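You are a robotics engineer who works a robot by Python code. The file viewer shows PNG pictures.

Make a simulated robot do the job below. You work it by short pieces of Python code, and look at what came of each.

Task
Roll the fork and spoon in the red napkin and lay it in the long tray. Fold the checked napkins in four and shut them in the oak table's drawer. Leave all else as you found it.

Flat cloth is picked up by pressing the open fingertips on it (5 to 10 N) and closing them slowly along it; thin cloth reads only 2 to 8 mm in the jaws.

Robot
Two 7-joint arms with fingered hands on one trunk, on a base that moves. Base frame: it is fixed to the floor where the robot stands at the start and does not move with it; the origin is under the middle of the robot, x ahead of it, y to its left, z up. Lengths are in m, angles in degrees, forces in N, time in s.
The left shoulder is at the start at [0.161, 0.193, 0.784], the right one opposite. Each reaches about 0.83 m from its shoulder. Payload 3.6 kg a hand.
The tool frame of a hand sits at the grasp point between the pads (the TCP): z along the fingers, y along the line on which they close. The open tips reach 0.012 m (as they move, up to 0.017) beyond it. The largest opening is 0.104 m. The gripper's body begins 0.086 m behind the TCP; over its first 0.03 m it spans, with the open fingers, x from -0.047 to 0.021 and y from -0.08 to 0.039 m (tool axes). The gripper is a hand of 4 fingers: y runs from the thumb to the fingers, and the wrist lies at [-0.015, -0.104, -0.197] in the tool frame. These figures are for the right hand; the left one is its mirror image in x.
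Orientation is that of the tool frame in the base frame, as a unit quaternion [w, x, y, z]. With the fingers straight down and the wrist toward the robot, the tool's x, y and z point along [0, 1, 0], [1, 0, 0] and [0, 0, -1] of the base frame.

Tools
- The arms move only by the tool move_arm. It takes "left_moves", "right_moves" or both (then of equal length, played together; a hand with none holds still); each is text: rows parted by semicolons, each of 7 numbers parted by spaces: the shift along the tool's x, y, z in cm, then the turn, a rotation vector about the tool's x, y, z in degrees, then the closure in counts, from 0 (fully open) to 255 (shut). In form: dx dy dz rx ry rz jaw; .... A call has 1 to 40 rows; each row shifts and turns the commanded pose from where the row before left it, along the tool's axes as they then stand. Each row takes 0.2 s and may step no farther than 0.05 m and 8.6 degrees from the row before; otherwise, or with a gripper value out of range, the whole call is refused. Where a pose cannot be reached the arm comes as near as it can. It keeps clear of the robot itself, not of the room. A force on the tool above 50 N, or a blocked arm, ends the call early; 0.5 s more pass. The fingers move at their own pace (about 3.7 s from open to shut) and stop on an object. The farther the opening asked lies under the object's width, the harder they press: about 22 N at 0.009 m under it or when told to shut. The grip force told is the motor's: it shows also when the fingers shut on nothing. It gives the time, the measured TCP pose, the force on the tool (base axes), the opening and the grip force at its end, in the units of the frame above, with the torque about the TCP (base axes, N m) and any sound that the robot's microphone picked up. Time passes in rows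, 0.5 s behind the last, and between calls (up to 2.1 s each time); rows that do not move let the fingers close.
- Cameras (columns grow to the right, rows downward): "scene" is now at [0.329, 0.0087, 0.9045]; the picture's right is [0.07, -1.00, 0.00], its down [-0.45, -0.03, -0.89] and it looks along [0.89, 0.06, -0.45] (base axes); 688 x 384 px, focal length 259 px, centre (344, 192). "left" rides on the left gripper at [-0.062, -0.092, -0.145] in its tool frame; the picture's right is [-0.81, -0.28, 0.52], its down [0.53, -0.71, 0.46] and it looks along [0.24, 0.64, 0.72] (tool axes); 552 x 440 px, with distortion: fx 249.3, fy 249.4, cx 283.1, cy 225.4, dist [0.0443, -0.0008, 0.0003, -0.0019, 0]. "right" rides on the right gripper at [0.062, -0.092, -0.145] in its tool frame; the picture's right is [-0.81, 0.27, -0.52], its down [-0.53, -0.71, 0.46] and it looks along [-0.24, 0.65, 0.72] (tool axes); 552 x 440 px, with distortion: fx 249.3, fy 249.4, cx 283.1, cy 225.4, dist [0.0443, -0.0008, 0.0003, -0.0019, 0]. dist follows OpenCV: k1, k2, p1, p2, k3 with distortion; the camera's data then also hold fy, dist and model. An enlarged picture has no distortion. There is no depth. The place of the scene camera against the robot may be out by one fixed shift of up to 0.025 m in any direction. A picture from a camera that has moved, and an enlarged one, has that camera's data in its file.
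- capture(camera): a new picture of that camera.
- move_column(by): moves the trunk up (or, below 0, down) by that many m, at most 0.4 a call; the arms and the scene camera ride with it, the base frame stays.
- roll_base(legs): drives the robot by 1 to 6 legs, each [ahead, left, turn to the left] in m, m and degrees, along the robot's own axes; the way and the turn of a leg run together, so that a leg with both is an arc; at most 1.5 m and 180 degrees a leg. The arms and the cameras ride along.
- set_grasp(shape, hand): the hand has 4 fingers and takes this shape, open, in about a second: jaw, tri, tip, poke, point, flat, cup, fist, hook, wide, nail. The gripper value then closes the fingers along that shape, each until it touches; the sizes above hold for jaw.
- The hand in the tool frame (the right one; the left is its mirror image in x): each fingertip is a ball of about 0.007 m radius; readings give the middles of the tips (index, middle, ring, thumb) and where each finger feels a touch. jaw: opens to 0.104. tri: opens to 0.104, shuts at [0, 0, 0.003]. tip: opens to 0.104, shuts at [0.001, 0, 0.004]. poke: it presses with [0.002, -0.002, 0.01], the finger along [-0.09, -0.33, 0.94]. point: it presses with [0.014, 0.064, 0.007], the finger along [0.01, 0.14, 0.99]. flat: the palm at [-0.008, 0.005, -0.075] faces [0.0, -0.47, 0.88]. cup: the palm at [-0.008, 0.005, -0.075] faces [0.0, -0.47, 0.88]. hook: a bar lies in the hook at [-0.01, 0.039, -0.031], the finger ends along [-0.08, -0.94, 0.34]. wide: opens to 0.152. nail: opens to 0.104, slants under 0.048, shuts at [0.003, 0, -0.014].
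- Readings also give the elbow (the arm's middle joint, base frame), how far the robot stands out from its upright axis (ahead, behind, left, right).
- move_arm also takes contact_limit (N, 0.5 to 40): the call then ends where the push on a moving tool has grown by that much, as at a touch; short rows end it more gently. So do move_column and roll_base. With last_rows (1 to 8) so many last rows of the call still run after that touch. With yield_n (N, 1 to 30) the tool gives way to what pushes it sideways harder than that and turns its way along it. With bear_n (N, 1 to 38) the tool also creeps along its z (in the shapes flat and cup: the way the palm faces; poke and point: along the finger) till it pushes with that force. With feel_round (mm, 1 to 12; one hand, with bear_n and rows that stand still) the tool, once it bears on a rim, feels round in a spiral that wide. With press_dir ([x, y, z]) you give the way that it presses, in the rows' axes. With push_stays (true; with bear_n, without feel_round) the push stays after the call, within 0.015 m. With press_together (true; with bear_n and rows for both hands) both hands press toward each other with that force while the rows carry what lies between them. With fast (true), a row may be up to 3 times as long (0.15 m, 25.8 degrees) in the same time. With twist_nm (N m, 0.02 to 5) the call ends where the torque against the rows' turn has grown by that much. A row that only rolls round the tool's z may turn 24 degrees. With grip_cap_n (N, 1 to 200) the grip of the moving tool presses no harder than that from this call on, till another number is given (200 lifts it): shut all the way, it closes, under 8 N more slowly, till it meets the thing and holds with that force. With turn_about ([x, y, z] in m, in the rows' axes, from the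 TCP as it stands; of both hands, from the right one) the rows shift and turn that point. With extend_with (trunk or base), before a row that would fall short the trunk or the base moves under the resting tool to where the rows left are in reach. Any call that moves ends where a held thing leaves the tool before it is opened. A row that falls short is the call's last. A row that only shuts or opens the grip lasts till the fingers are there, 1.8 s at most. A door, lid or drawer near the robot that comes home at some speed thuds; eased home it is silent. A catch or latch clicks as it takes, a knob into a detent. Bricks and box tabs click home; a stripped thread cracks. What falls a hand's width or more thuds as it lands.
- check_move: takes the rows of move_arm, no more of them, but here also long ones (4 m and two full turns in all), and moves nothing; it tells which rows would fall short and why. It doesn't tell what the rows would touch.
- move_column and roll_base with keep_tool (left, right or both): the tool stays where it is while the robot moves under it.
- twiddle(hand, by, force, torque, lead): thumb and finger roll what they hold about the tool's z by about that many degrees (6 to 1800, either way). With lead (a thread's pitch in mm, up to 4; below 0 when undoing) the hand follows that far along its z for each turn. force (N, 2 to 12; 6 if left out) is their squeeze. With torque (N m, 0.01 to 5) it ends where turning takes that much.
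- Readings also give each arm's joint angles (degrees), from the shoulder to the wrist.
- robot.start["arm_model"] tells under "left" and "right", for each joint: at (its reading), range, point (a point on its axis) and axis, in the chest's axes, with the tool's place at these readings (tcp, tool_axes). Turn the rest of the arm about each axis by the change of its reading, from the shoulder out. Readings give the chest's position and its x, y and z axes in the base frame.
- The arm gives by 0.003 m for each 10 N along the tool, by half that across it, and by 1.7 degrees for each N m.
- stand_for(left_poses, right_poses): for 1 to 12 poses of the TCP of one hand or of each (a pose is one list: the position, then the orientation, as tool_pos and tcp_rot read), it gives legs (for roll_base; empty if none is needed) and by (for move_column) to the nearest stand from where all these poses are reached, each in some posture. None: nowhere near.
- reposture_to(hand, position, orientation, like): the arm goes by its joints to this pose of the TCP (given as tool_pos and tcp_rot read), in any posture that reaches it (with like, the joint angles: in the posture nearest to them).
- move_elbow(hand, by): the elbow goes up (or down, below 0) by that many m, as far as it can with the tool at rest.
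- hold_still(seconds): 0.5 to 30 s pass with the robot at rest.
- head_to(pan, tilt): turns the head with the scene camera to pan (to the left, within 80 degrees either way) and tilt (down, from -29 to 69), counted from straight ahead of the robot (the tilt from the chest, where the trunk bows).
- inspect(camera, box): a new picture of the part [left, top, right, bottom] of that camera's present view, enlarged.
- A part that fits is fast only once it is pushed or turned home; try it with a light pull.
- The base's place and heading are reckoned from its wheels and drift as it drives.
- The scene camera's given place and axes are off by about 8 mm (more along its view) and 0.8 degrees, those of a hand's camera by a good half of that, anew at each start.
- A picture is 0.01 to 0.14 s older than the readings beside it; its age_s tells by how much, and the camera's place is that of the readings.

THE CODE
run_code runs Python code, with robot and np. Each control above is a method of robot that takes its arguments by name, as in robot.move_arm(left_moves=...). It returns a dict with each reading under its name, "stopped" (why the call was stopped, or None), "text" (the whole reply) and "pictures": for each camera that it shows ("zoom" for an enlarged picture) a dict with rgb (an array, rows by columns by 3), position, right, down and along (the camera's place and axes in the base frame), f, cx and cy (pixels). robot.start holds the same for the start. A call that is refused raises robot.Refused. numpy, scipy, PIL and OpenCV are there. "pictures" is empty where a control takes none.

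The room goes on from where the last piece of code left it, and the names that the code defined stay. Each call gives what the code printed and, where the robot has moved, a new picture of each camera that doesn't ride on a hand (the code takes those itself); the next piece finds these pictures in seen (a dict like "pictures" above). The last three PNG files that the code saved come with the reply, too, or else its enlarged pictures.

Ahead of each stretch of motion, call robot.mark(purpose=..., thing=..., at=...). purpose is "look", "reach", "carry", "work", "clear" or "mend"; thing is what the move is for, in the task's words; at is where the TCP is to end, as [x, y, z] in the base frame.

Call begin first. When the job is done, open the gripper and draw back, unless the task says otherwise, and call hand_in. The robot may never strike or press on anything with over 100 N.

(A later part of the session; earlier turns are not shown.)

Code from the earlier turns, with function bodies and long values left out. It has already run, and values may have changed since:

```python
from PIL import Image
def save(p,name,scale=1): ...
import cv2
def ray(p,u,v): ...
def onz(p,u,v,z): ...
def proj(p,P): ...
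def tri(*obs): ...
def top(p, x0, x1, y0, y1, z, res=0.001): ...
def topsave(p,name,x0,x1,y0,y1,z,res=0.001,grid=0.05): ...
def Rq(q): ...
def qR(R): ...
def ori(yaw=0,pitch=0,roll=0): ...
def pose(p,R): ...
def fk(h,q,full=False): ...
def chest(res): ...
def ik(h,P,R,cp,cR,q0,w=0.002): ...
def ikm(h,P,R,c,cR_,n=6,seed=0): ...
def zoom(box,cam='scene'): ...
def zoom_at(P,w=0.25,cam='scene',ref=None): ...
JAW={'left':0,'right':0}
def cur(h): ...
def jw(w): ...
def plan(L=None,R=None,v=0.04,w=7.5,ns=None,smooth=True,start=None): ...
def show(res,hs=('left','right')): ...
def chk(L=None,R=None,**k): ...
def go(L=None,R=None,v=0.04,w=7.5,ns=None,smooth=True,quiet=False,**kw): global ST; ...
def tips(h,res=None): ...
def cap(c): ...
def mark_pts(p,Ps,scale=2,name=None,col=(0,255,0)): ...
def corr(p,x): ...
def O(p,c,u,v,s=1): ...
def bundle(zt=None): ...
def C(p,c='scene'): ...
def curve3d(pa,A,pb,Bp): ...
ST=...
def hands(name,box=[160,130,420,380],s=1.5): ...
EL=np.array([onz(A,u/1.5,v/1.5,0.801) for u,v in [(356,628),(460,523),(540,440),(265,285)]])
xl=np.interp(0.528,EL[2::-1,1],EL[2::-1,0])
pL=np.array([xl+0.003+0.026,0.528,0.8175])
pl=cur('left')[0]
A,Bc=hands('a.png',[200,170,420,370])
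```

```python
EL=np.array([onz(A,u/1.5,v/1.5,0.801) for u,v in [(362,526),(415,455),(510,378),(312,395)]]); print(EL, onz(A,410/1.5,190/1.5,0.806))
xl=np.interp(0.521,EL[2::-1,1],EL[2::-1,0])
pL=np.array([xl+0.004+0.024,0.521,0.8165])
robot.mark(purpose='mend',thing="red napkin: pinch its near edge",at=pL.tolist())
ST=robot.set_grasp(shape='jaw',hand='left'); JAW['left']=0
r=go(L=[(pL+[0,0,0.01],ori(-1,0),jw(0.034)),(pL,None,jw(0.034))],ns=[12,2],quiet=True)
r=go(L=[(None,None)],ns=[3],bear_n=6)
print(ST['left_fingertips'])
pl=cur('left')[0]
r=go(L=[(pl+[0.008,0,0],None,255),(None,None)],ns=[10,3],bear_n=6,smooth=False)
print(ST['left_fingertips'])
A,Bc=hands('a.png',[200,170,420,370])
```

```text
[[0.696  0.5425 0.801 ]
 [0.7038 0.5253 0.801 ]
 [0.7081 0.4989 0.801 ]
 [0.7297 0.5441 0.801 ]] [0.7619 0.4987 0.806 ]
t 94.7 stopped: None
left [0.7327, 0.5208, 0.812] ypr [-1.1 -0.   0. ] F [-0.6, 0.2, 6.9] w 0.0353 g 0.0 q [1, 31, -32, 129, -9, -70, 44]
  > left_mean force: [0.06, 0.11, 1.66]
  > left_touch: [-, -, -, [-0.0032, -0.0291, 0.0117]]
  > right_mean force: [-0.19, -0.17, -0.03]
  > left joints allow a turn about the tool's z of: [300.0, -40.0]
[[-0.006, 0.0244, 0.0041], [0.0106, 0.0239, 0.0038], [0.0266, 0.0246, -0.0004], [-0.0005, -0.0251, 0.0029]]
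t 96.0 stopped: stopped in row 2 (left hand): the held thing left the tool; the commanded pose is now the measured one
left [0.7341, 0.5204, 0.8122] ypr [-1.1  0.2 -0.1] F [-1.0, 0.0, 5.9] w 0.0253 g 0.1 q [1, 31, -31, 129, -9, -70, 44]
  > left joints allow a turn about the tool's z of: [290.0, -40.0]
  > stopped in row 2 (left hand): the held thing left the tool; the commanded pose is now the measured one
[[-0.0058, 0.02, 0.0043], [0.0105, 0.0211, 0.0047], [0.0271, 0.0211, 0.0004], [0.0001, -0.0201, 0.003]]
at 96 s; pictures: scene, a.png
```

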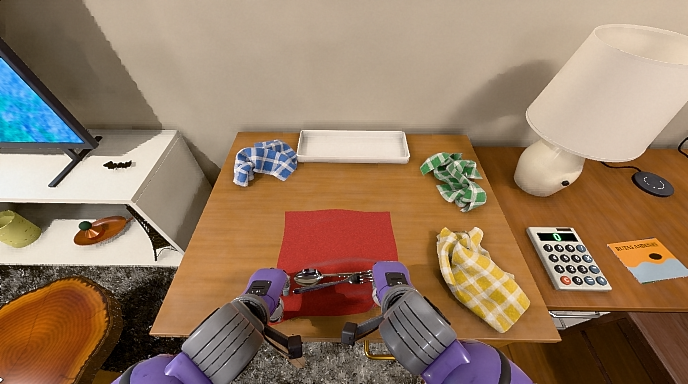

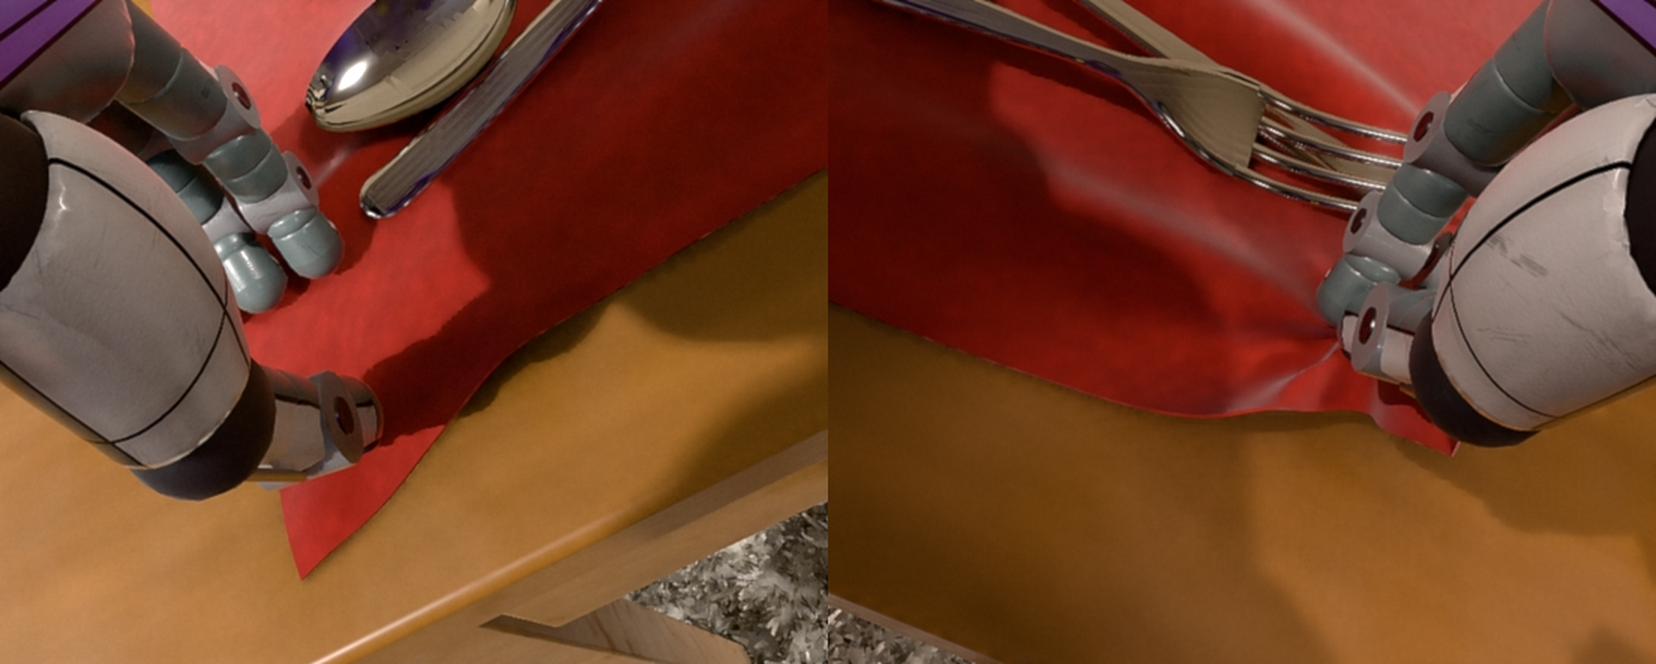

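```python
JAW['left']=jw(0.025)
robot.mark(purpose='work',thing="red napkin: pinch its near edge",at=[0.734,0.52,0.812])
r=go(L=[(None,ori(-1,1.5)),(None,None)],ns=[1,3],bear_n=10)
print(ST['left_fingertips'])
r=go(L=[(None,None,255),(None,None)],ns=[1,3],bear_n=10,smooth=False)
print(ST['left_fingertips'])
A,Bc=hands('a.png',[200,170,420,370])
```

```text
t 97.5 stopped: None
left [0.7352, 0.5202, 0.8107] ypr [-1.1  1.6 -0.1] F [0.4, -0.6, 10.2] w 0.0218 g 0.7 q [0, 31, -31, 129, -10, -68, 45]
  > left_mean force: [-0.14, -0.31, 8.45]
  > left_touch: [-, -, -, [-0.0037, -0.0157, 0.0113]]
  > right_mean force: [-0.24, -0.17, -0.03]
  > left joints allow a turn about the tool's z of: [300.0, -40.0]
[[-0.0064, 0.0142, 0.0029], [0.0115, 0.0166, 0.0025], [0.0267, 0.0115, -0.0002], [-0.0016, -0.0131, 0.0008]]
t 99.0 stopped: None
left [0.7351, 0.5208, 0.8108] ypr [-1.1  1.7 -0.2] F [-2.5, 1.6, 12.3] w 0.0074 g 21.7 q [0, 31, -31, 129, -10, -68, 45]
  > left_mean force: [-1.26, 0.23, 10.33]
  > left_touch: [[-0.0107, 0.0083, 0.0108], -, -, -]
  > right_mean force: [-0.25, -0.12, -0.02]
  > left joints allow a turn about the tool's z of: [300.0, -40.0]
[[-0.0059, 0.0091, 0.0037], [0.0101, 0.007, 0.0022], [0.0277, 0.0049, -0.0001], [-0.0015, -0.0026, 0.0004]]
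at 99 s; pictures: scene, a.png
```

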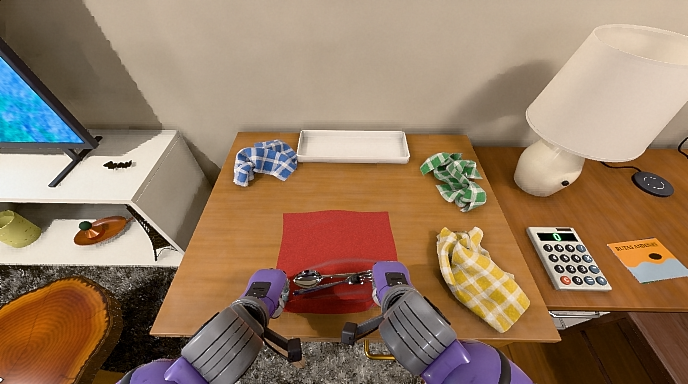

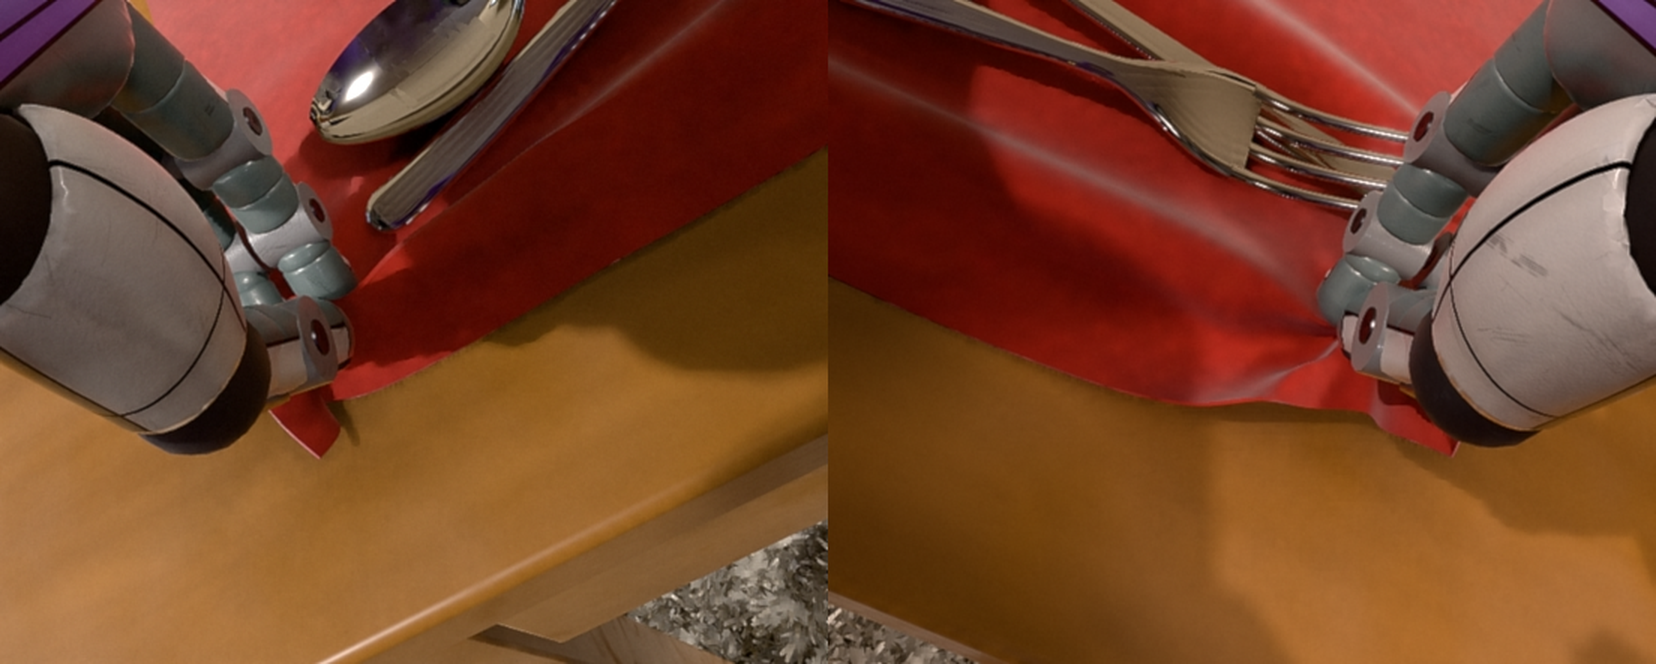

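```python
robot.mark(purpose='work',thing="red napkin: fold its edge over the fork and spoon",at=[0.835,0.316,0.845])
r=go(L=[([0.740,0.521,0.832],ori(-1,0)),([0.765,0.522,0.860],ori(-1,-5)),([0.802,0.522,0.863],ori(-1,-12)),([0.832,0.522,0.848],ori(-1,-20))],
     R=[([0.746,0.318,0.836],ori(-1,0)),([0.768,0.317,0.860],ori(-1,-5)),([0.804,0.317,0.863],ori(-1,-12)),([0.834,0.317,0.848],ori(-1,-20))],ns=[3,3,3,3])
A,Bc=hands('a.png',[120,60,552,440])
z=zoom_at([0.80,0.41,0.81],0.4); save(z,'b.png',2)
```

```text
t 102.0 stopped: None
left [0.8313, 0.5223, 0.8429] ypr [ -1.  -20.2   0.2] F [0.2, 0.4, 0.4] w 0.001 g 21.7 q [31, 21, -27, 108, 18, -96, 30]
right [0.8341, 0.3172, 0.848] ypr [ -1.2 -20.2  -0. ] F [-0.2, 0.0, 0.1] w 0.0011 g 22.0 q [34, 12, -32, 106, 10, -100, 35]
  > left joints allow a turn about the tool's z of: [150.0, -40.0]
  > right joints allow a turn about the tool's z of: [60.0, -150.0]
at 102 s; pictures: scene, a.png, b.png
```

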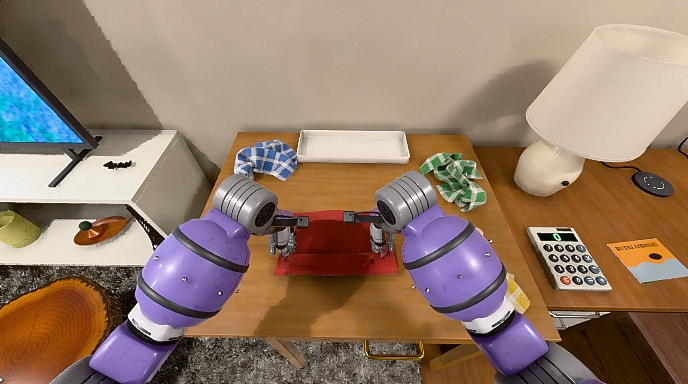

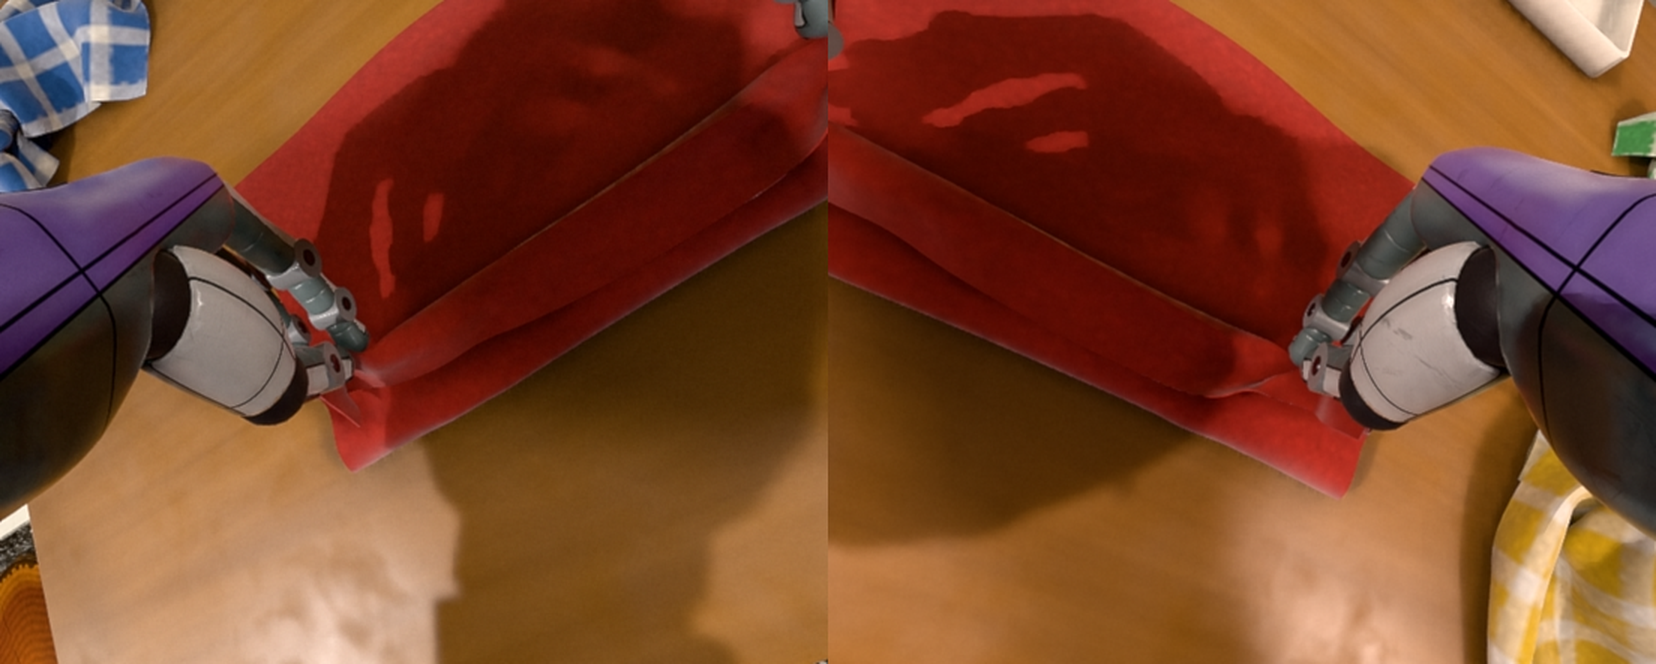

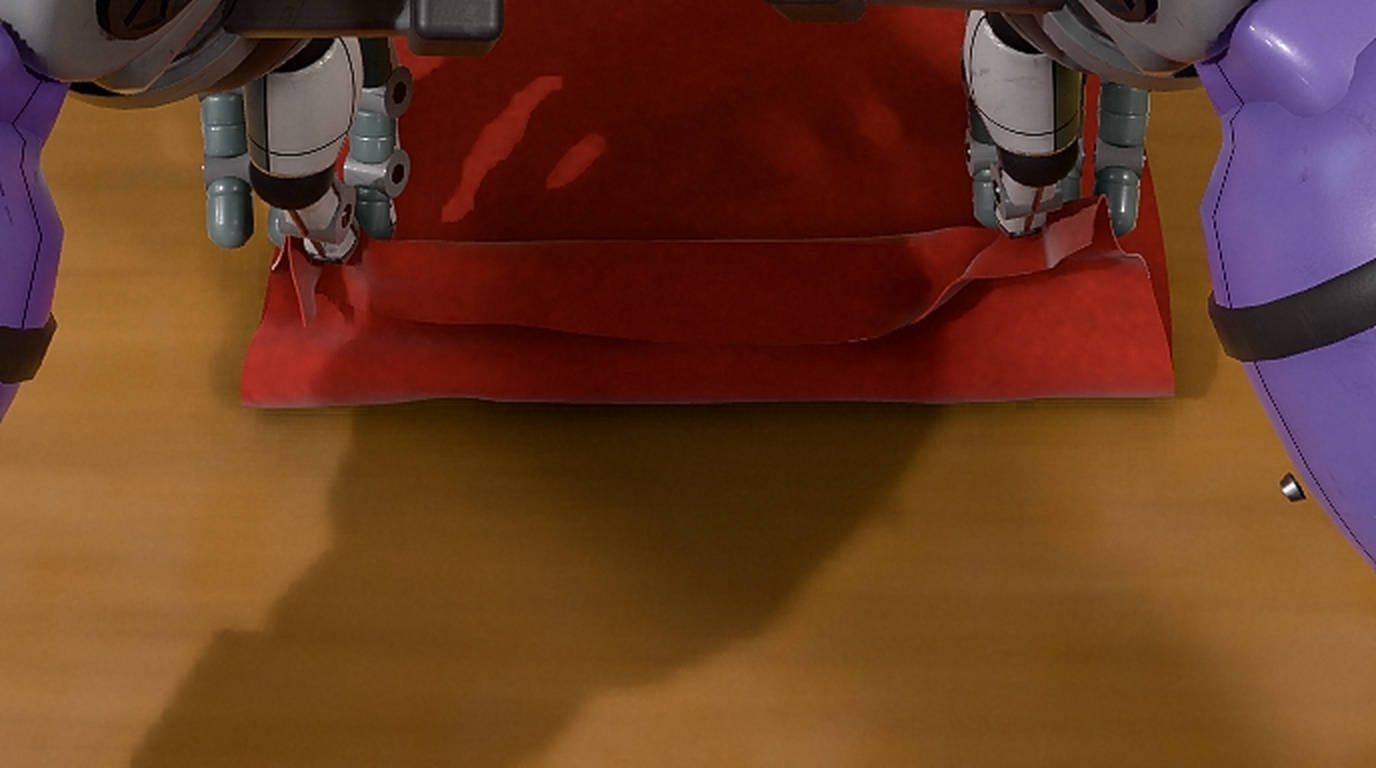

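```python
r=go(L=[([0.846,0.522,0.829],ori(-1,-12))],R=[([0.846,0.317,0.829],ori(-1,-12))],ns=[3],quiet=True)
robot.mark(purpose='clear',thing="red napkin's folded edge",at=[0.83,0.322,0.87])
r=go(L=[([0.850,0.522,0.831],None,jw(0.014)),([0.853,0.521,0.845],None,jw(0.025)),([0.84,0.505,0.872],ori(-1,-8),jw(0.05)),([0.825,0.493,0.868],ori(-1,-5),jw(0.07))],
     R=[([0.850,0.317,0.831],None,jw(0.014)),([0.853,0.317,0.845],None,jw(0.025)),([0.84,0.32,0.872],ori(-1,-8),jw(0.05)),([0.825,0.322,0.868],ori(-1,-5),jw(0.07))],ns=[3,2,4,3])
A,Bc=hands('a.png',[120,60,552,440])
z=zoom_at([0.82,0.41,0.81],0.4); save(z,'b.png',2)
```

```text
t 105.9 stopped: None
left [0.8253, 0.4929, 0.8677] ypr [-0.9 -4.9 -0.1] F [0.2, 0.1, 0.3] w 0.0697 g 0.0 q [24, 21, -31, 121, 4, -89, 36]
right [0.825, 0.3214, 0.8681] ypr [-1.2 -4.8 -0.1] F [-0.5, -0.4, 0.0] w 0.0699 g 0.0 q [26, 15, -36, 119, -2, -92, 39]
  > left joints allow a turn about the tool's z of: [230.0, -50.0]
  > right joints allow a turn about the tool's z of: [50.0, -240.0]
at 106 s; pictures: scene, a.png, b.png
```

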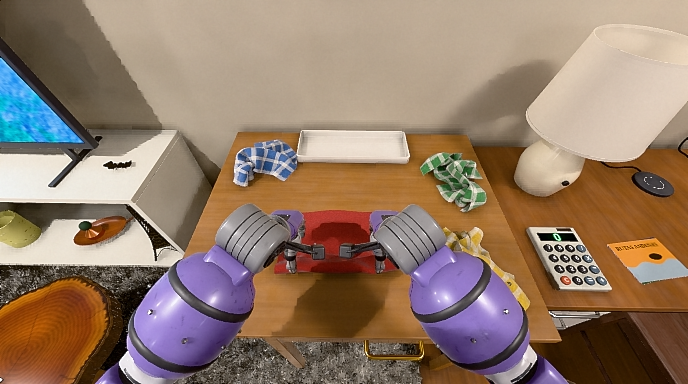

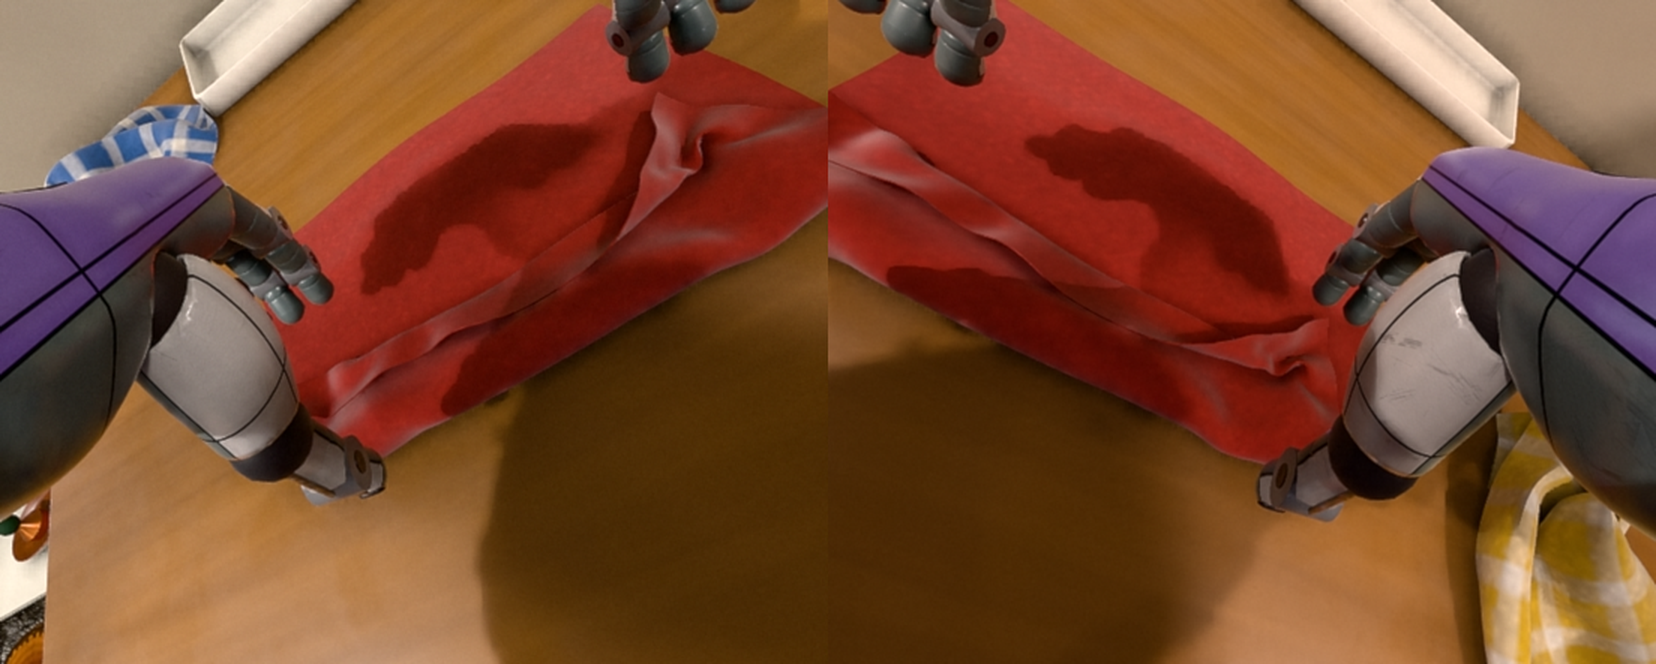

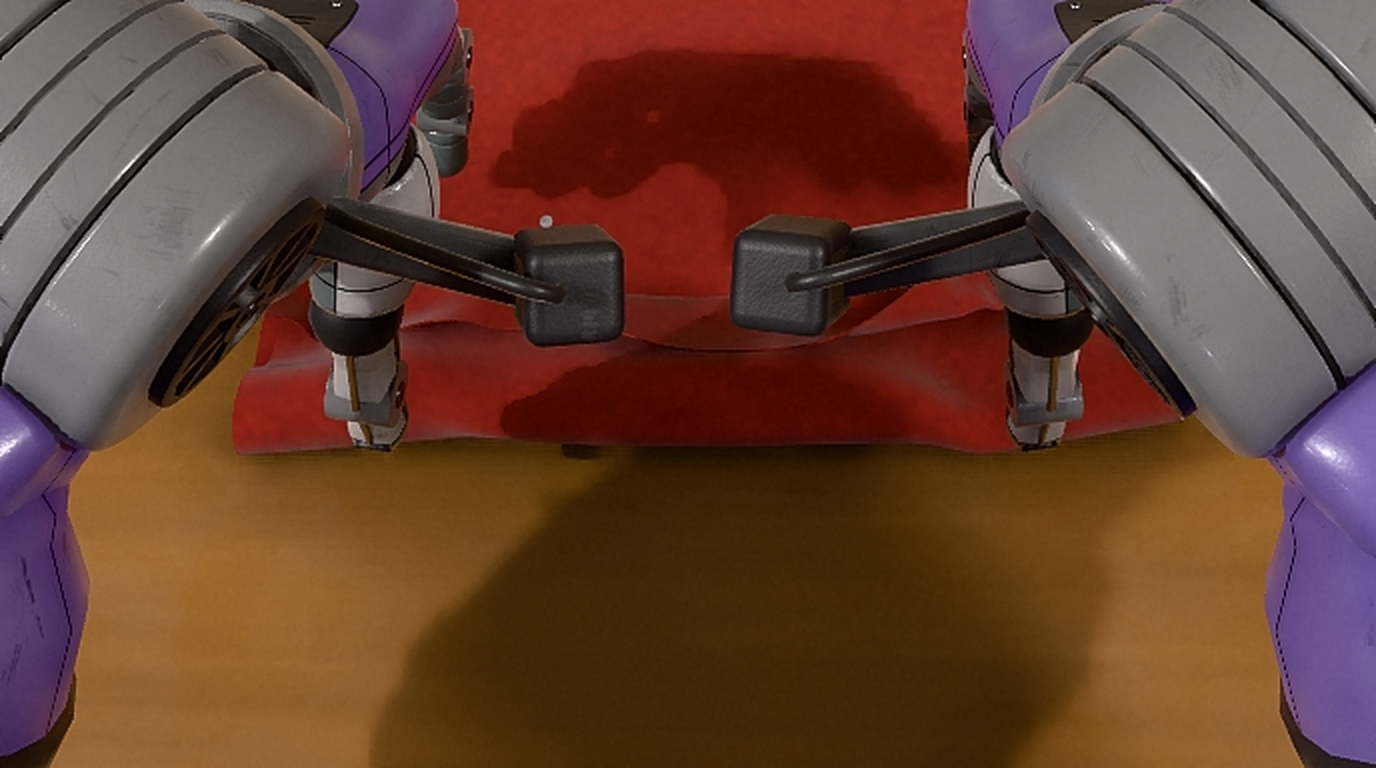

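```python
Z=C(z)
for u,v in [(240,452),(450,440),(700,447),(950,447),(1150,427)]: print('rear',onz(Z,u/2,v/2,0.808))
for u,v in [(440,300),(700,296),(900,285)]: print('front',onz(Z,u/2,v/2,0.812))
print(tri((A,658/1.5,95/1.5),(Bc,(1326-828)/1.5,321/1.5)))
print(tri((A,690/1.5,170/1.5),(Bc,(1283-828)/1.5,377/1.5)))
a=C(zoom([230,30,552,330],'left'),'left'); b=C(zoom([0,30,322,330],'right'),'right')
topsave(a,'a.png',0.74,1.02,0.24,0.58,0.812,res=0.0004,grid=0.02); topsave(b,'b.png',0.74,1.02,0.24,0.58,0.812,res=0.0004,grid=0.02)
Image.fromarray(np.hstack([np.asarray(Image.open('a.png')),np.asarray(Image.open('b.png'))])).save('c.png')
import os; os.remove('a.png'); os.remove('b.png')
```

```text
rear [0.7976 0.5454 0.808 ]
rear [0.8013 0.4849 0.808 ]
rear [0.7994 0.412  0.808 ]
rear [0.7995 0.3392 0.808 ]
rear [0.8057 0.2803 0.808 ]
front [0.8436 0.4918 0.812 ]
front [0.845  0.4129 0.812 ]
front [0.8488 0.352  0.812 ]
(array([0.8904, 0.3001, 0.8035]), [0.0001, 0.0001])
(array([0.8622, 0.3019, 0.7697]), [0.0007, 0.0007])
at 106 s; pictures: c.png
```

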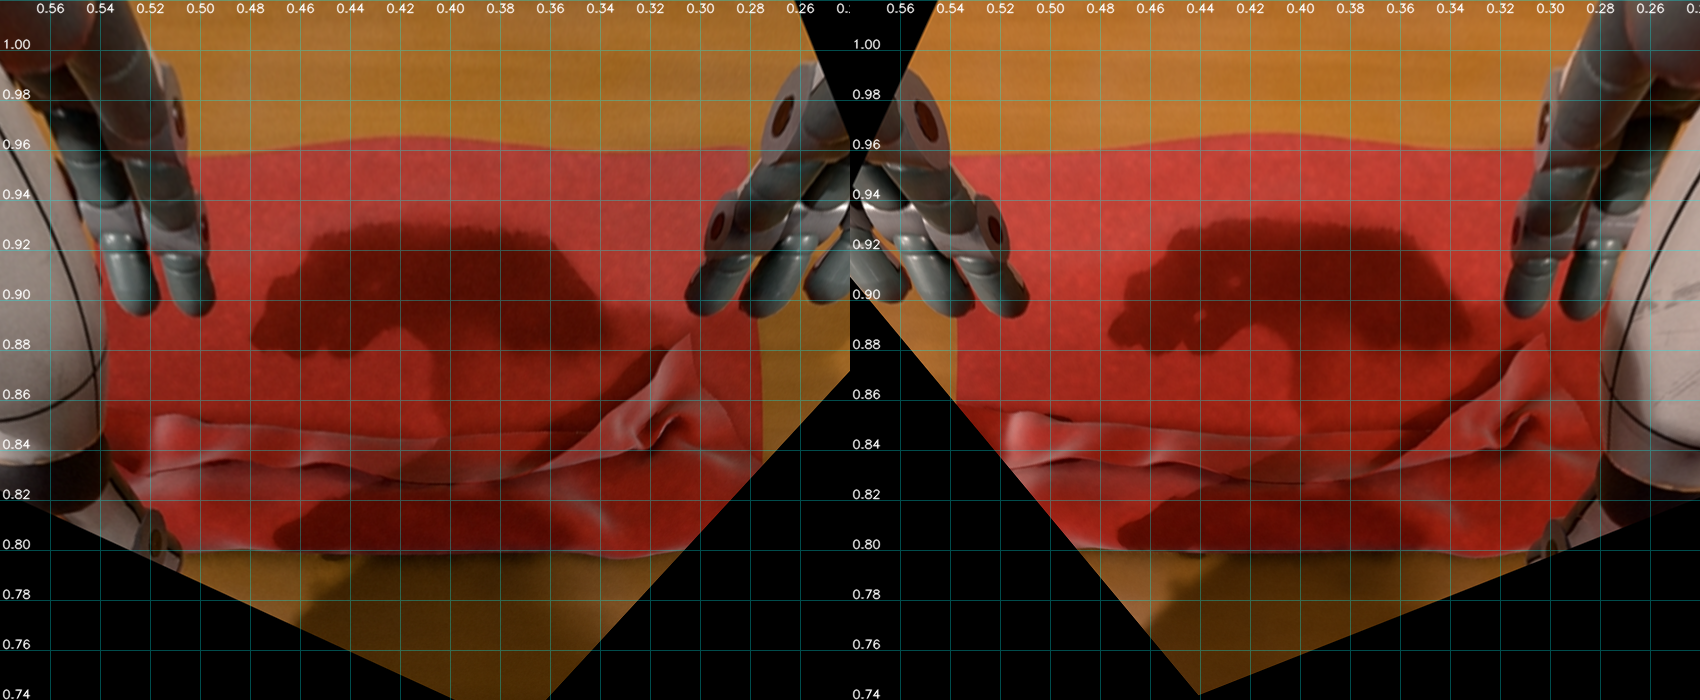

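```python
from scipy.ndimage import gaussian_filter, uniform_filter
def sweep(ps,x0,x1,y0,y1,zs,res=0.0006,win=4.0,hp=6):
    best=None; S=[]
    for zz in zs:
        ims=[]
        for p in ps:
            g=top(p,x0,x1,y0,y1,zz,res).astype('float32'); g=np.log(g.sum(2)+20); g=gaussian_filter(g,0.7)-gaussian_filter(g,hp); ims.append(g)
        s=0;n=0
        for i in range(len(ims)):
            for j in range(i):
                s=s+gaussian_filter(ims[i]*ims[j],win)/np.sqrt((gaussian_filter(ims[i]**2,win)+1e-6)*(gaussian_filter(ims[j]**2,win)+1e-6)); n+=1
        S.append(gaussian_filter(s/n,1.5))
    S=np.array(S); return np.array(zs)[S.argmax(0)],S.max(0)
def hsave(Hm,Q,name,x0,x1,y0,y1,z0,z1,res,grid=0.02,qmin=0.3,s=2):
    im=cv2.applyColorMap(np.clip((Hm-z0)/(z1-z0)*255,0,255).astype('uint8'),cv2.COLORMAP_JET)[:,:,::-1].copy(); im[Q<qmin]=60
    im=cv2.resize(im,None,fx=s,fy=s,interpolation=cv2.INTER_NEAREST); res/=s
    for x in np.arange(np.ceil(x0/grid)*grid,x1,grid):
        r_=int(round((x1-x)/res)); cv2.line(im,(0,r_),(im.shape[1],r_),(0,0,0),1); cv2.putText(im,'%.2f'%x,(2,r_-2),0,0.45,(255,255,255),1,cv2.LINE_AA)
    for y in np.arange(np.ceil(y0/grid)*grid,y1,grid):
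        c_=int(round((y1-y)/res)); cv2.line(im,(c_,0),(c_,im.shape[0]),(0,0,0),1); cv2.putText(im,'%.2f'%y,(c_-14,12),0,0.45,(255,255,255),1,cv2.LINE_AA)
    Image.fromarray(im).save(name)
a=C(zoom([270,80,552,330],'left'),'left'); b=C(zoom([0,80,282,330],'right'),'right')
Hm,Q=sweep([a,b],0.78,0.92,0.28,0.54,np.arange(0.795,0.845,0.001),res=0.0005,win=5)
hsave(Hm,Q,'a.png',0.78,0.92,0.28,0.54,0.8,0.84,0.0005)
for y in (0.48,0.46,0.44,0.41,0.38,0.35,0.33):
    print(y,[round(float(Hm[int((0.92-x)/0.0005),int((0.54-y)/0.0005)]-0.8)*1000) for x in np.arange(0.795,0.875,0.005)])
```

```text
0.48 [4, 4, 8, 18, 20, 8, 15, 4, -5, 18, 12, 4, -1, -3, 0, -3]
0.46 [-5, 6, 4, 29, 23, 18, 13, 22, 20, 14, 8, 4, 1, -1, -1, 0]
0.44 [0, 0, 4, 28, 24, 22, 17, 14, 14, 11, 6, 0, -1, -3, -1, -3]
0.41 [4, -5, -5, 19, 18, 11, 6, 5, 13, 9, 5, -1, -2, -4, -5, -2]
0.38 [1, -3, -5, -5, 18, 16, 13, 13, 9, -4, 5, 0, -5, -5, -5, 0]
0.35 [5, 2, 1, 10, 11, 41, 32, 23, 25, 25, 24, 19, 6, 3, -1, -4]
0.33 [30, 2, 6, 8, 5, 4, 2, 19, 11, 10, 8, 10, 19, 18, 14, 4]
at 106 s; pictures: a.png
```

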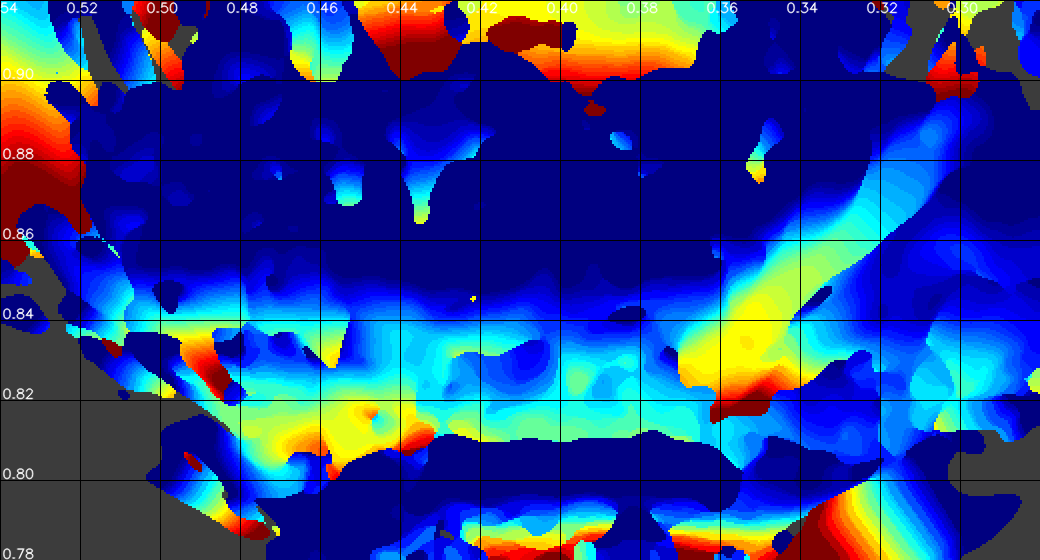

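```python
YL,YR=0.484,0.326
def oL(p,lean=4): return ori(0,p,-lean)
def oR(p,lean=4): return ori(0,p,lean)
def both(wps,dxr=0.0,yl=None,yr=None):
    yl=YL if yl is None else yl; yr=YR if yr is None else yr
    return dict(L=[([x,yl,z_],oL(p),None if w_ is None else jw(w_)) for x,z_,p,w_ in wps],R=[([x+dxr,yr,z_],oR(p),None if w_ is None else jw(w_)) for x,z_,p,w_ in wps])
robot.mark(purpose='reach',thing='bundle of red napkin, fork and spoon',at=[0.823,YR,0.814])
m=both([(0.823,0.84,-1,0.068),(0.823,0.8145,0,0.068)]); c=chk(**m,ns=[2,3])
if 'every row' in c['text']:
    r=go(**m,ns=[2,3])
    A,Bc=hands('a.png',[160,100,500,420])
    robot.mark(purpose='work',thing='roll the fork and spoon in the red napkin',at=[0.845,YR,0.814])
    r=go(**both([(0.843,0.814,0,0.028)]),ns=[9],grip_cap_n=8)
    A,Bc=hands('b.png',[160,100,500,420])
    z=zoom_at([0.83,0.41,0.81],0.4); save(z,'c.png',2)
```

```text
5 rows; every row is in reach
left fingertips at the last pose, as now bent (base frame): [[0.865, 0.478, 0.811], [0.865, 0.495, 0.809], [0.865, 0.512, 0.812], [0.78, 0.485, 0.811]]
right fingertips at the last pose, as now bent (base frame): [[0.866, 0.333, 0.811], [0.866, 0.316, 0.81], [0.867, 0.298, 0.812], [0.782, 0.326, 0.811]]
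t 107.2 stopped: None
left [0.8227, 0.4839, 0.8146] ypr [-0.  -0.1 -4.1] F [0.0, -0.3, 0.6] w 0.0689 g 0.0 q [17, 22, -32, 116, -1, -71, 41]
right [0.8229, 0.3261, 0.8143] ypr [-0.2 -0.3  4. ] F [-0.3, -0.3, 0.3] w 0.0694 g 0.0 q [19, 18, -36, 114, -6, -74, 43]
  > left joints allow a turn about the tool's z of: [240.0, -50.0]
  > right joints allow a turn about the tool's z of: [50.0, -240.0]
t 109.5 stopped: None
left [0.8438, 0.484, 0.8141] ypr [-0.  -0.1 -4.1] F [0.0, 0.0, 0.6] w 0.0298 g 7.4 q [20, 21, -32, 112, 1, -71, 39]
right [0.8429, 0.3262, 0.8147] ypr [0.3 0.2 4. ] F [-0.1, -0.3, 0.3] w 0.0274 g 3.1 q [22, 17, -35, 110, -4, -73, 42]
  > right_touch: [-, -, [-0.0221, 0.0157, -0.0018], -]
  > left joints allow a turn about the tool's z of: [230.0, -60.0]
  > right joints allow a turn about the tool's z of: [60.0, -230.0]
at 110 s; pictures: scene, a.png, b.png, c.png
```

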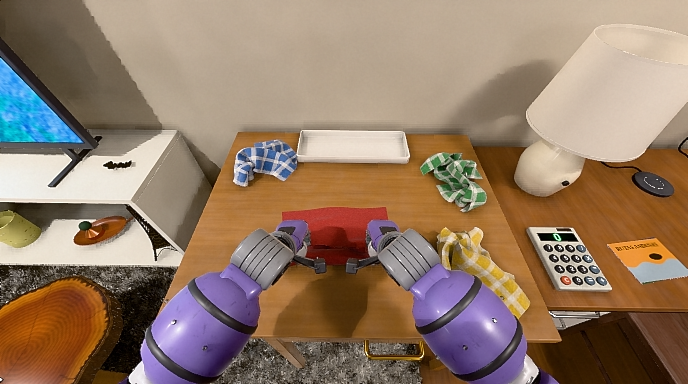

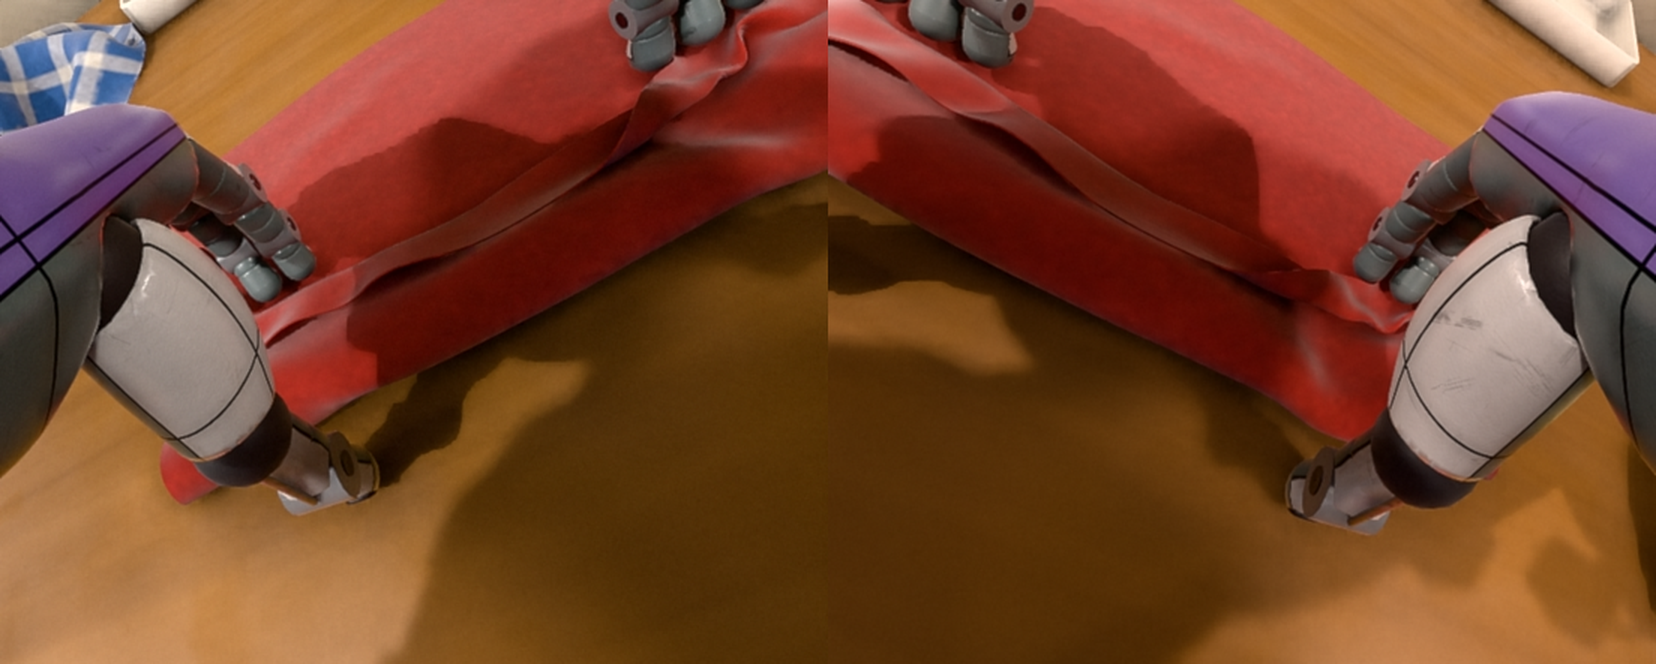

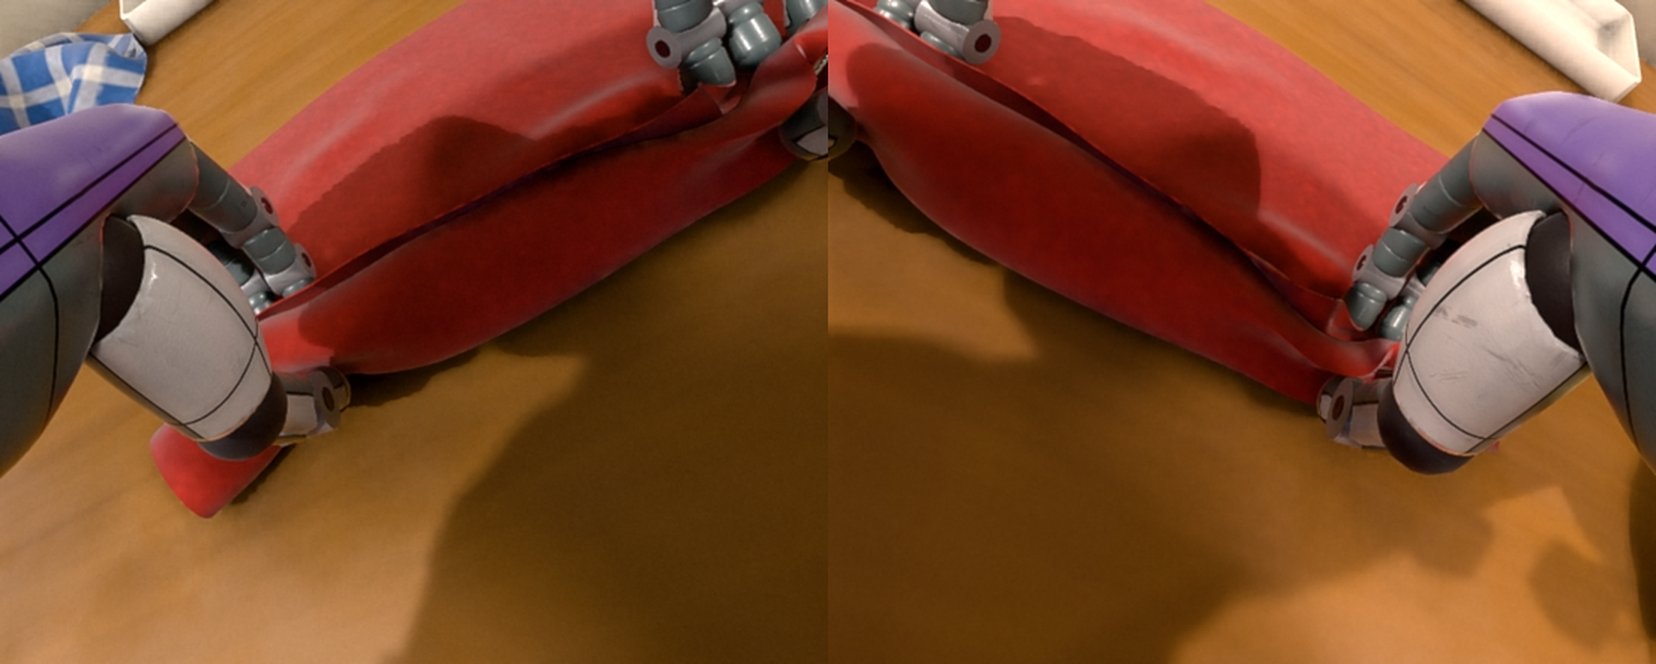

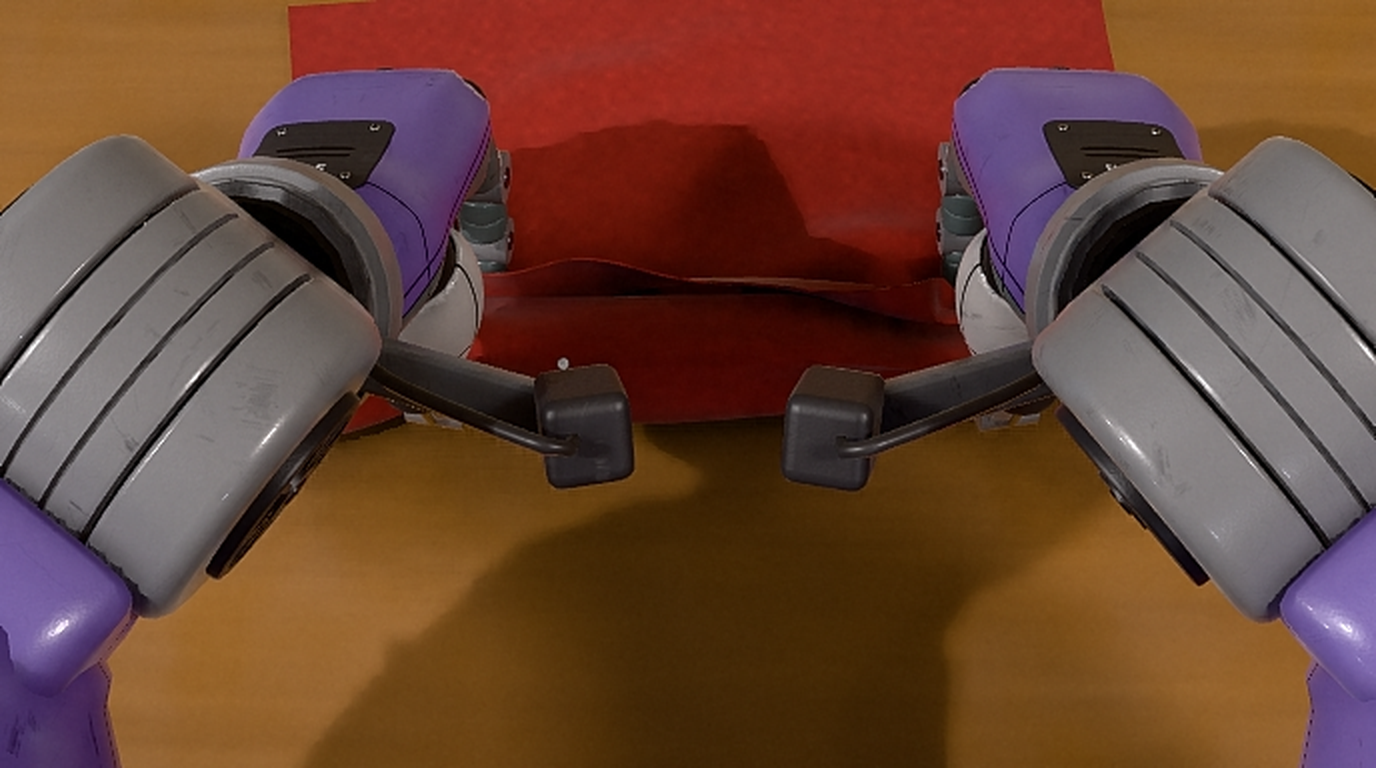

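```python
a=zoom([400,40,552,200],'left'); b=zoom([0,40,152,200],'right')
H=min(a['rgb'].shape[0],b['rgb'].shape[0]); im=Image.fromarray(np.hstack([a['rgb'][:H],b['rgb'][:H]])); im.resize((im.width*2,im.height*2),Image.LANCZOS).save('a.png')
print(tips('left'),tips('right'))
```

```text
[[0.8619 0.4775 0.8113]
 [0.8652 0.4952 0.8106]
 [0.8617 0.51   0.8123]
 [0.8277 0.4827 0.8134]] [[0.8599 0.3324 0.8123]
 [0.8619 0.3147 0.8107]
 [0.8599 0.2992 0.8131]
 [0.8285 0.327  0.8138]]
at 110 s; pictures: none, as the robot has not moved
```

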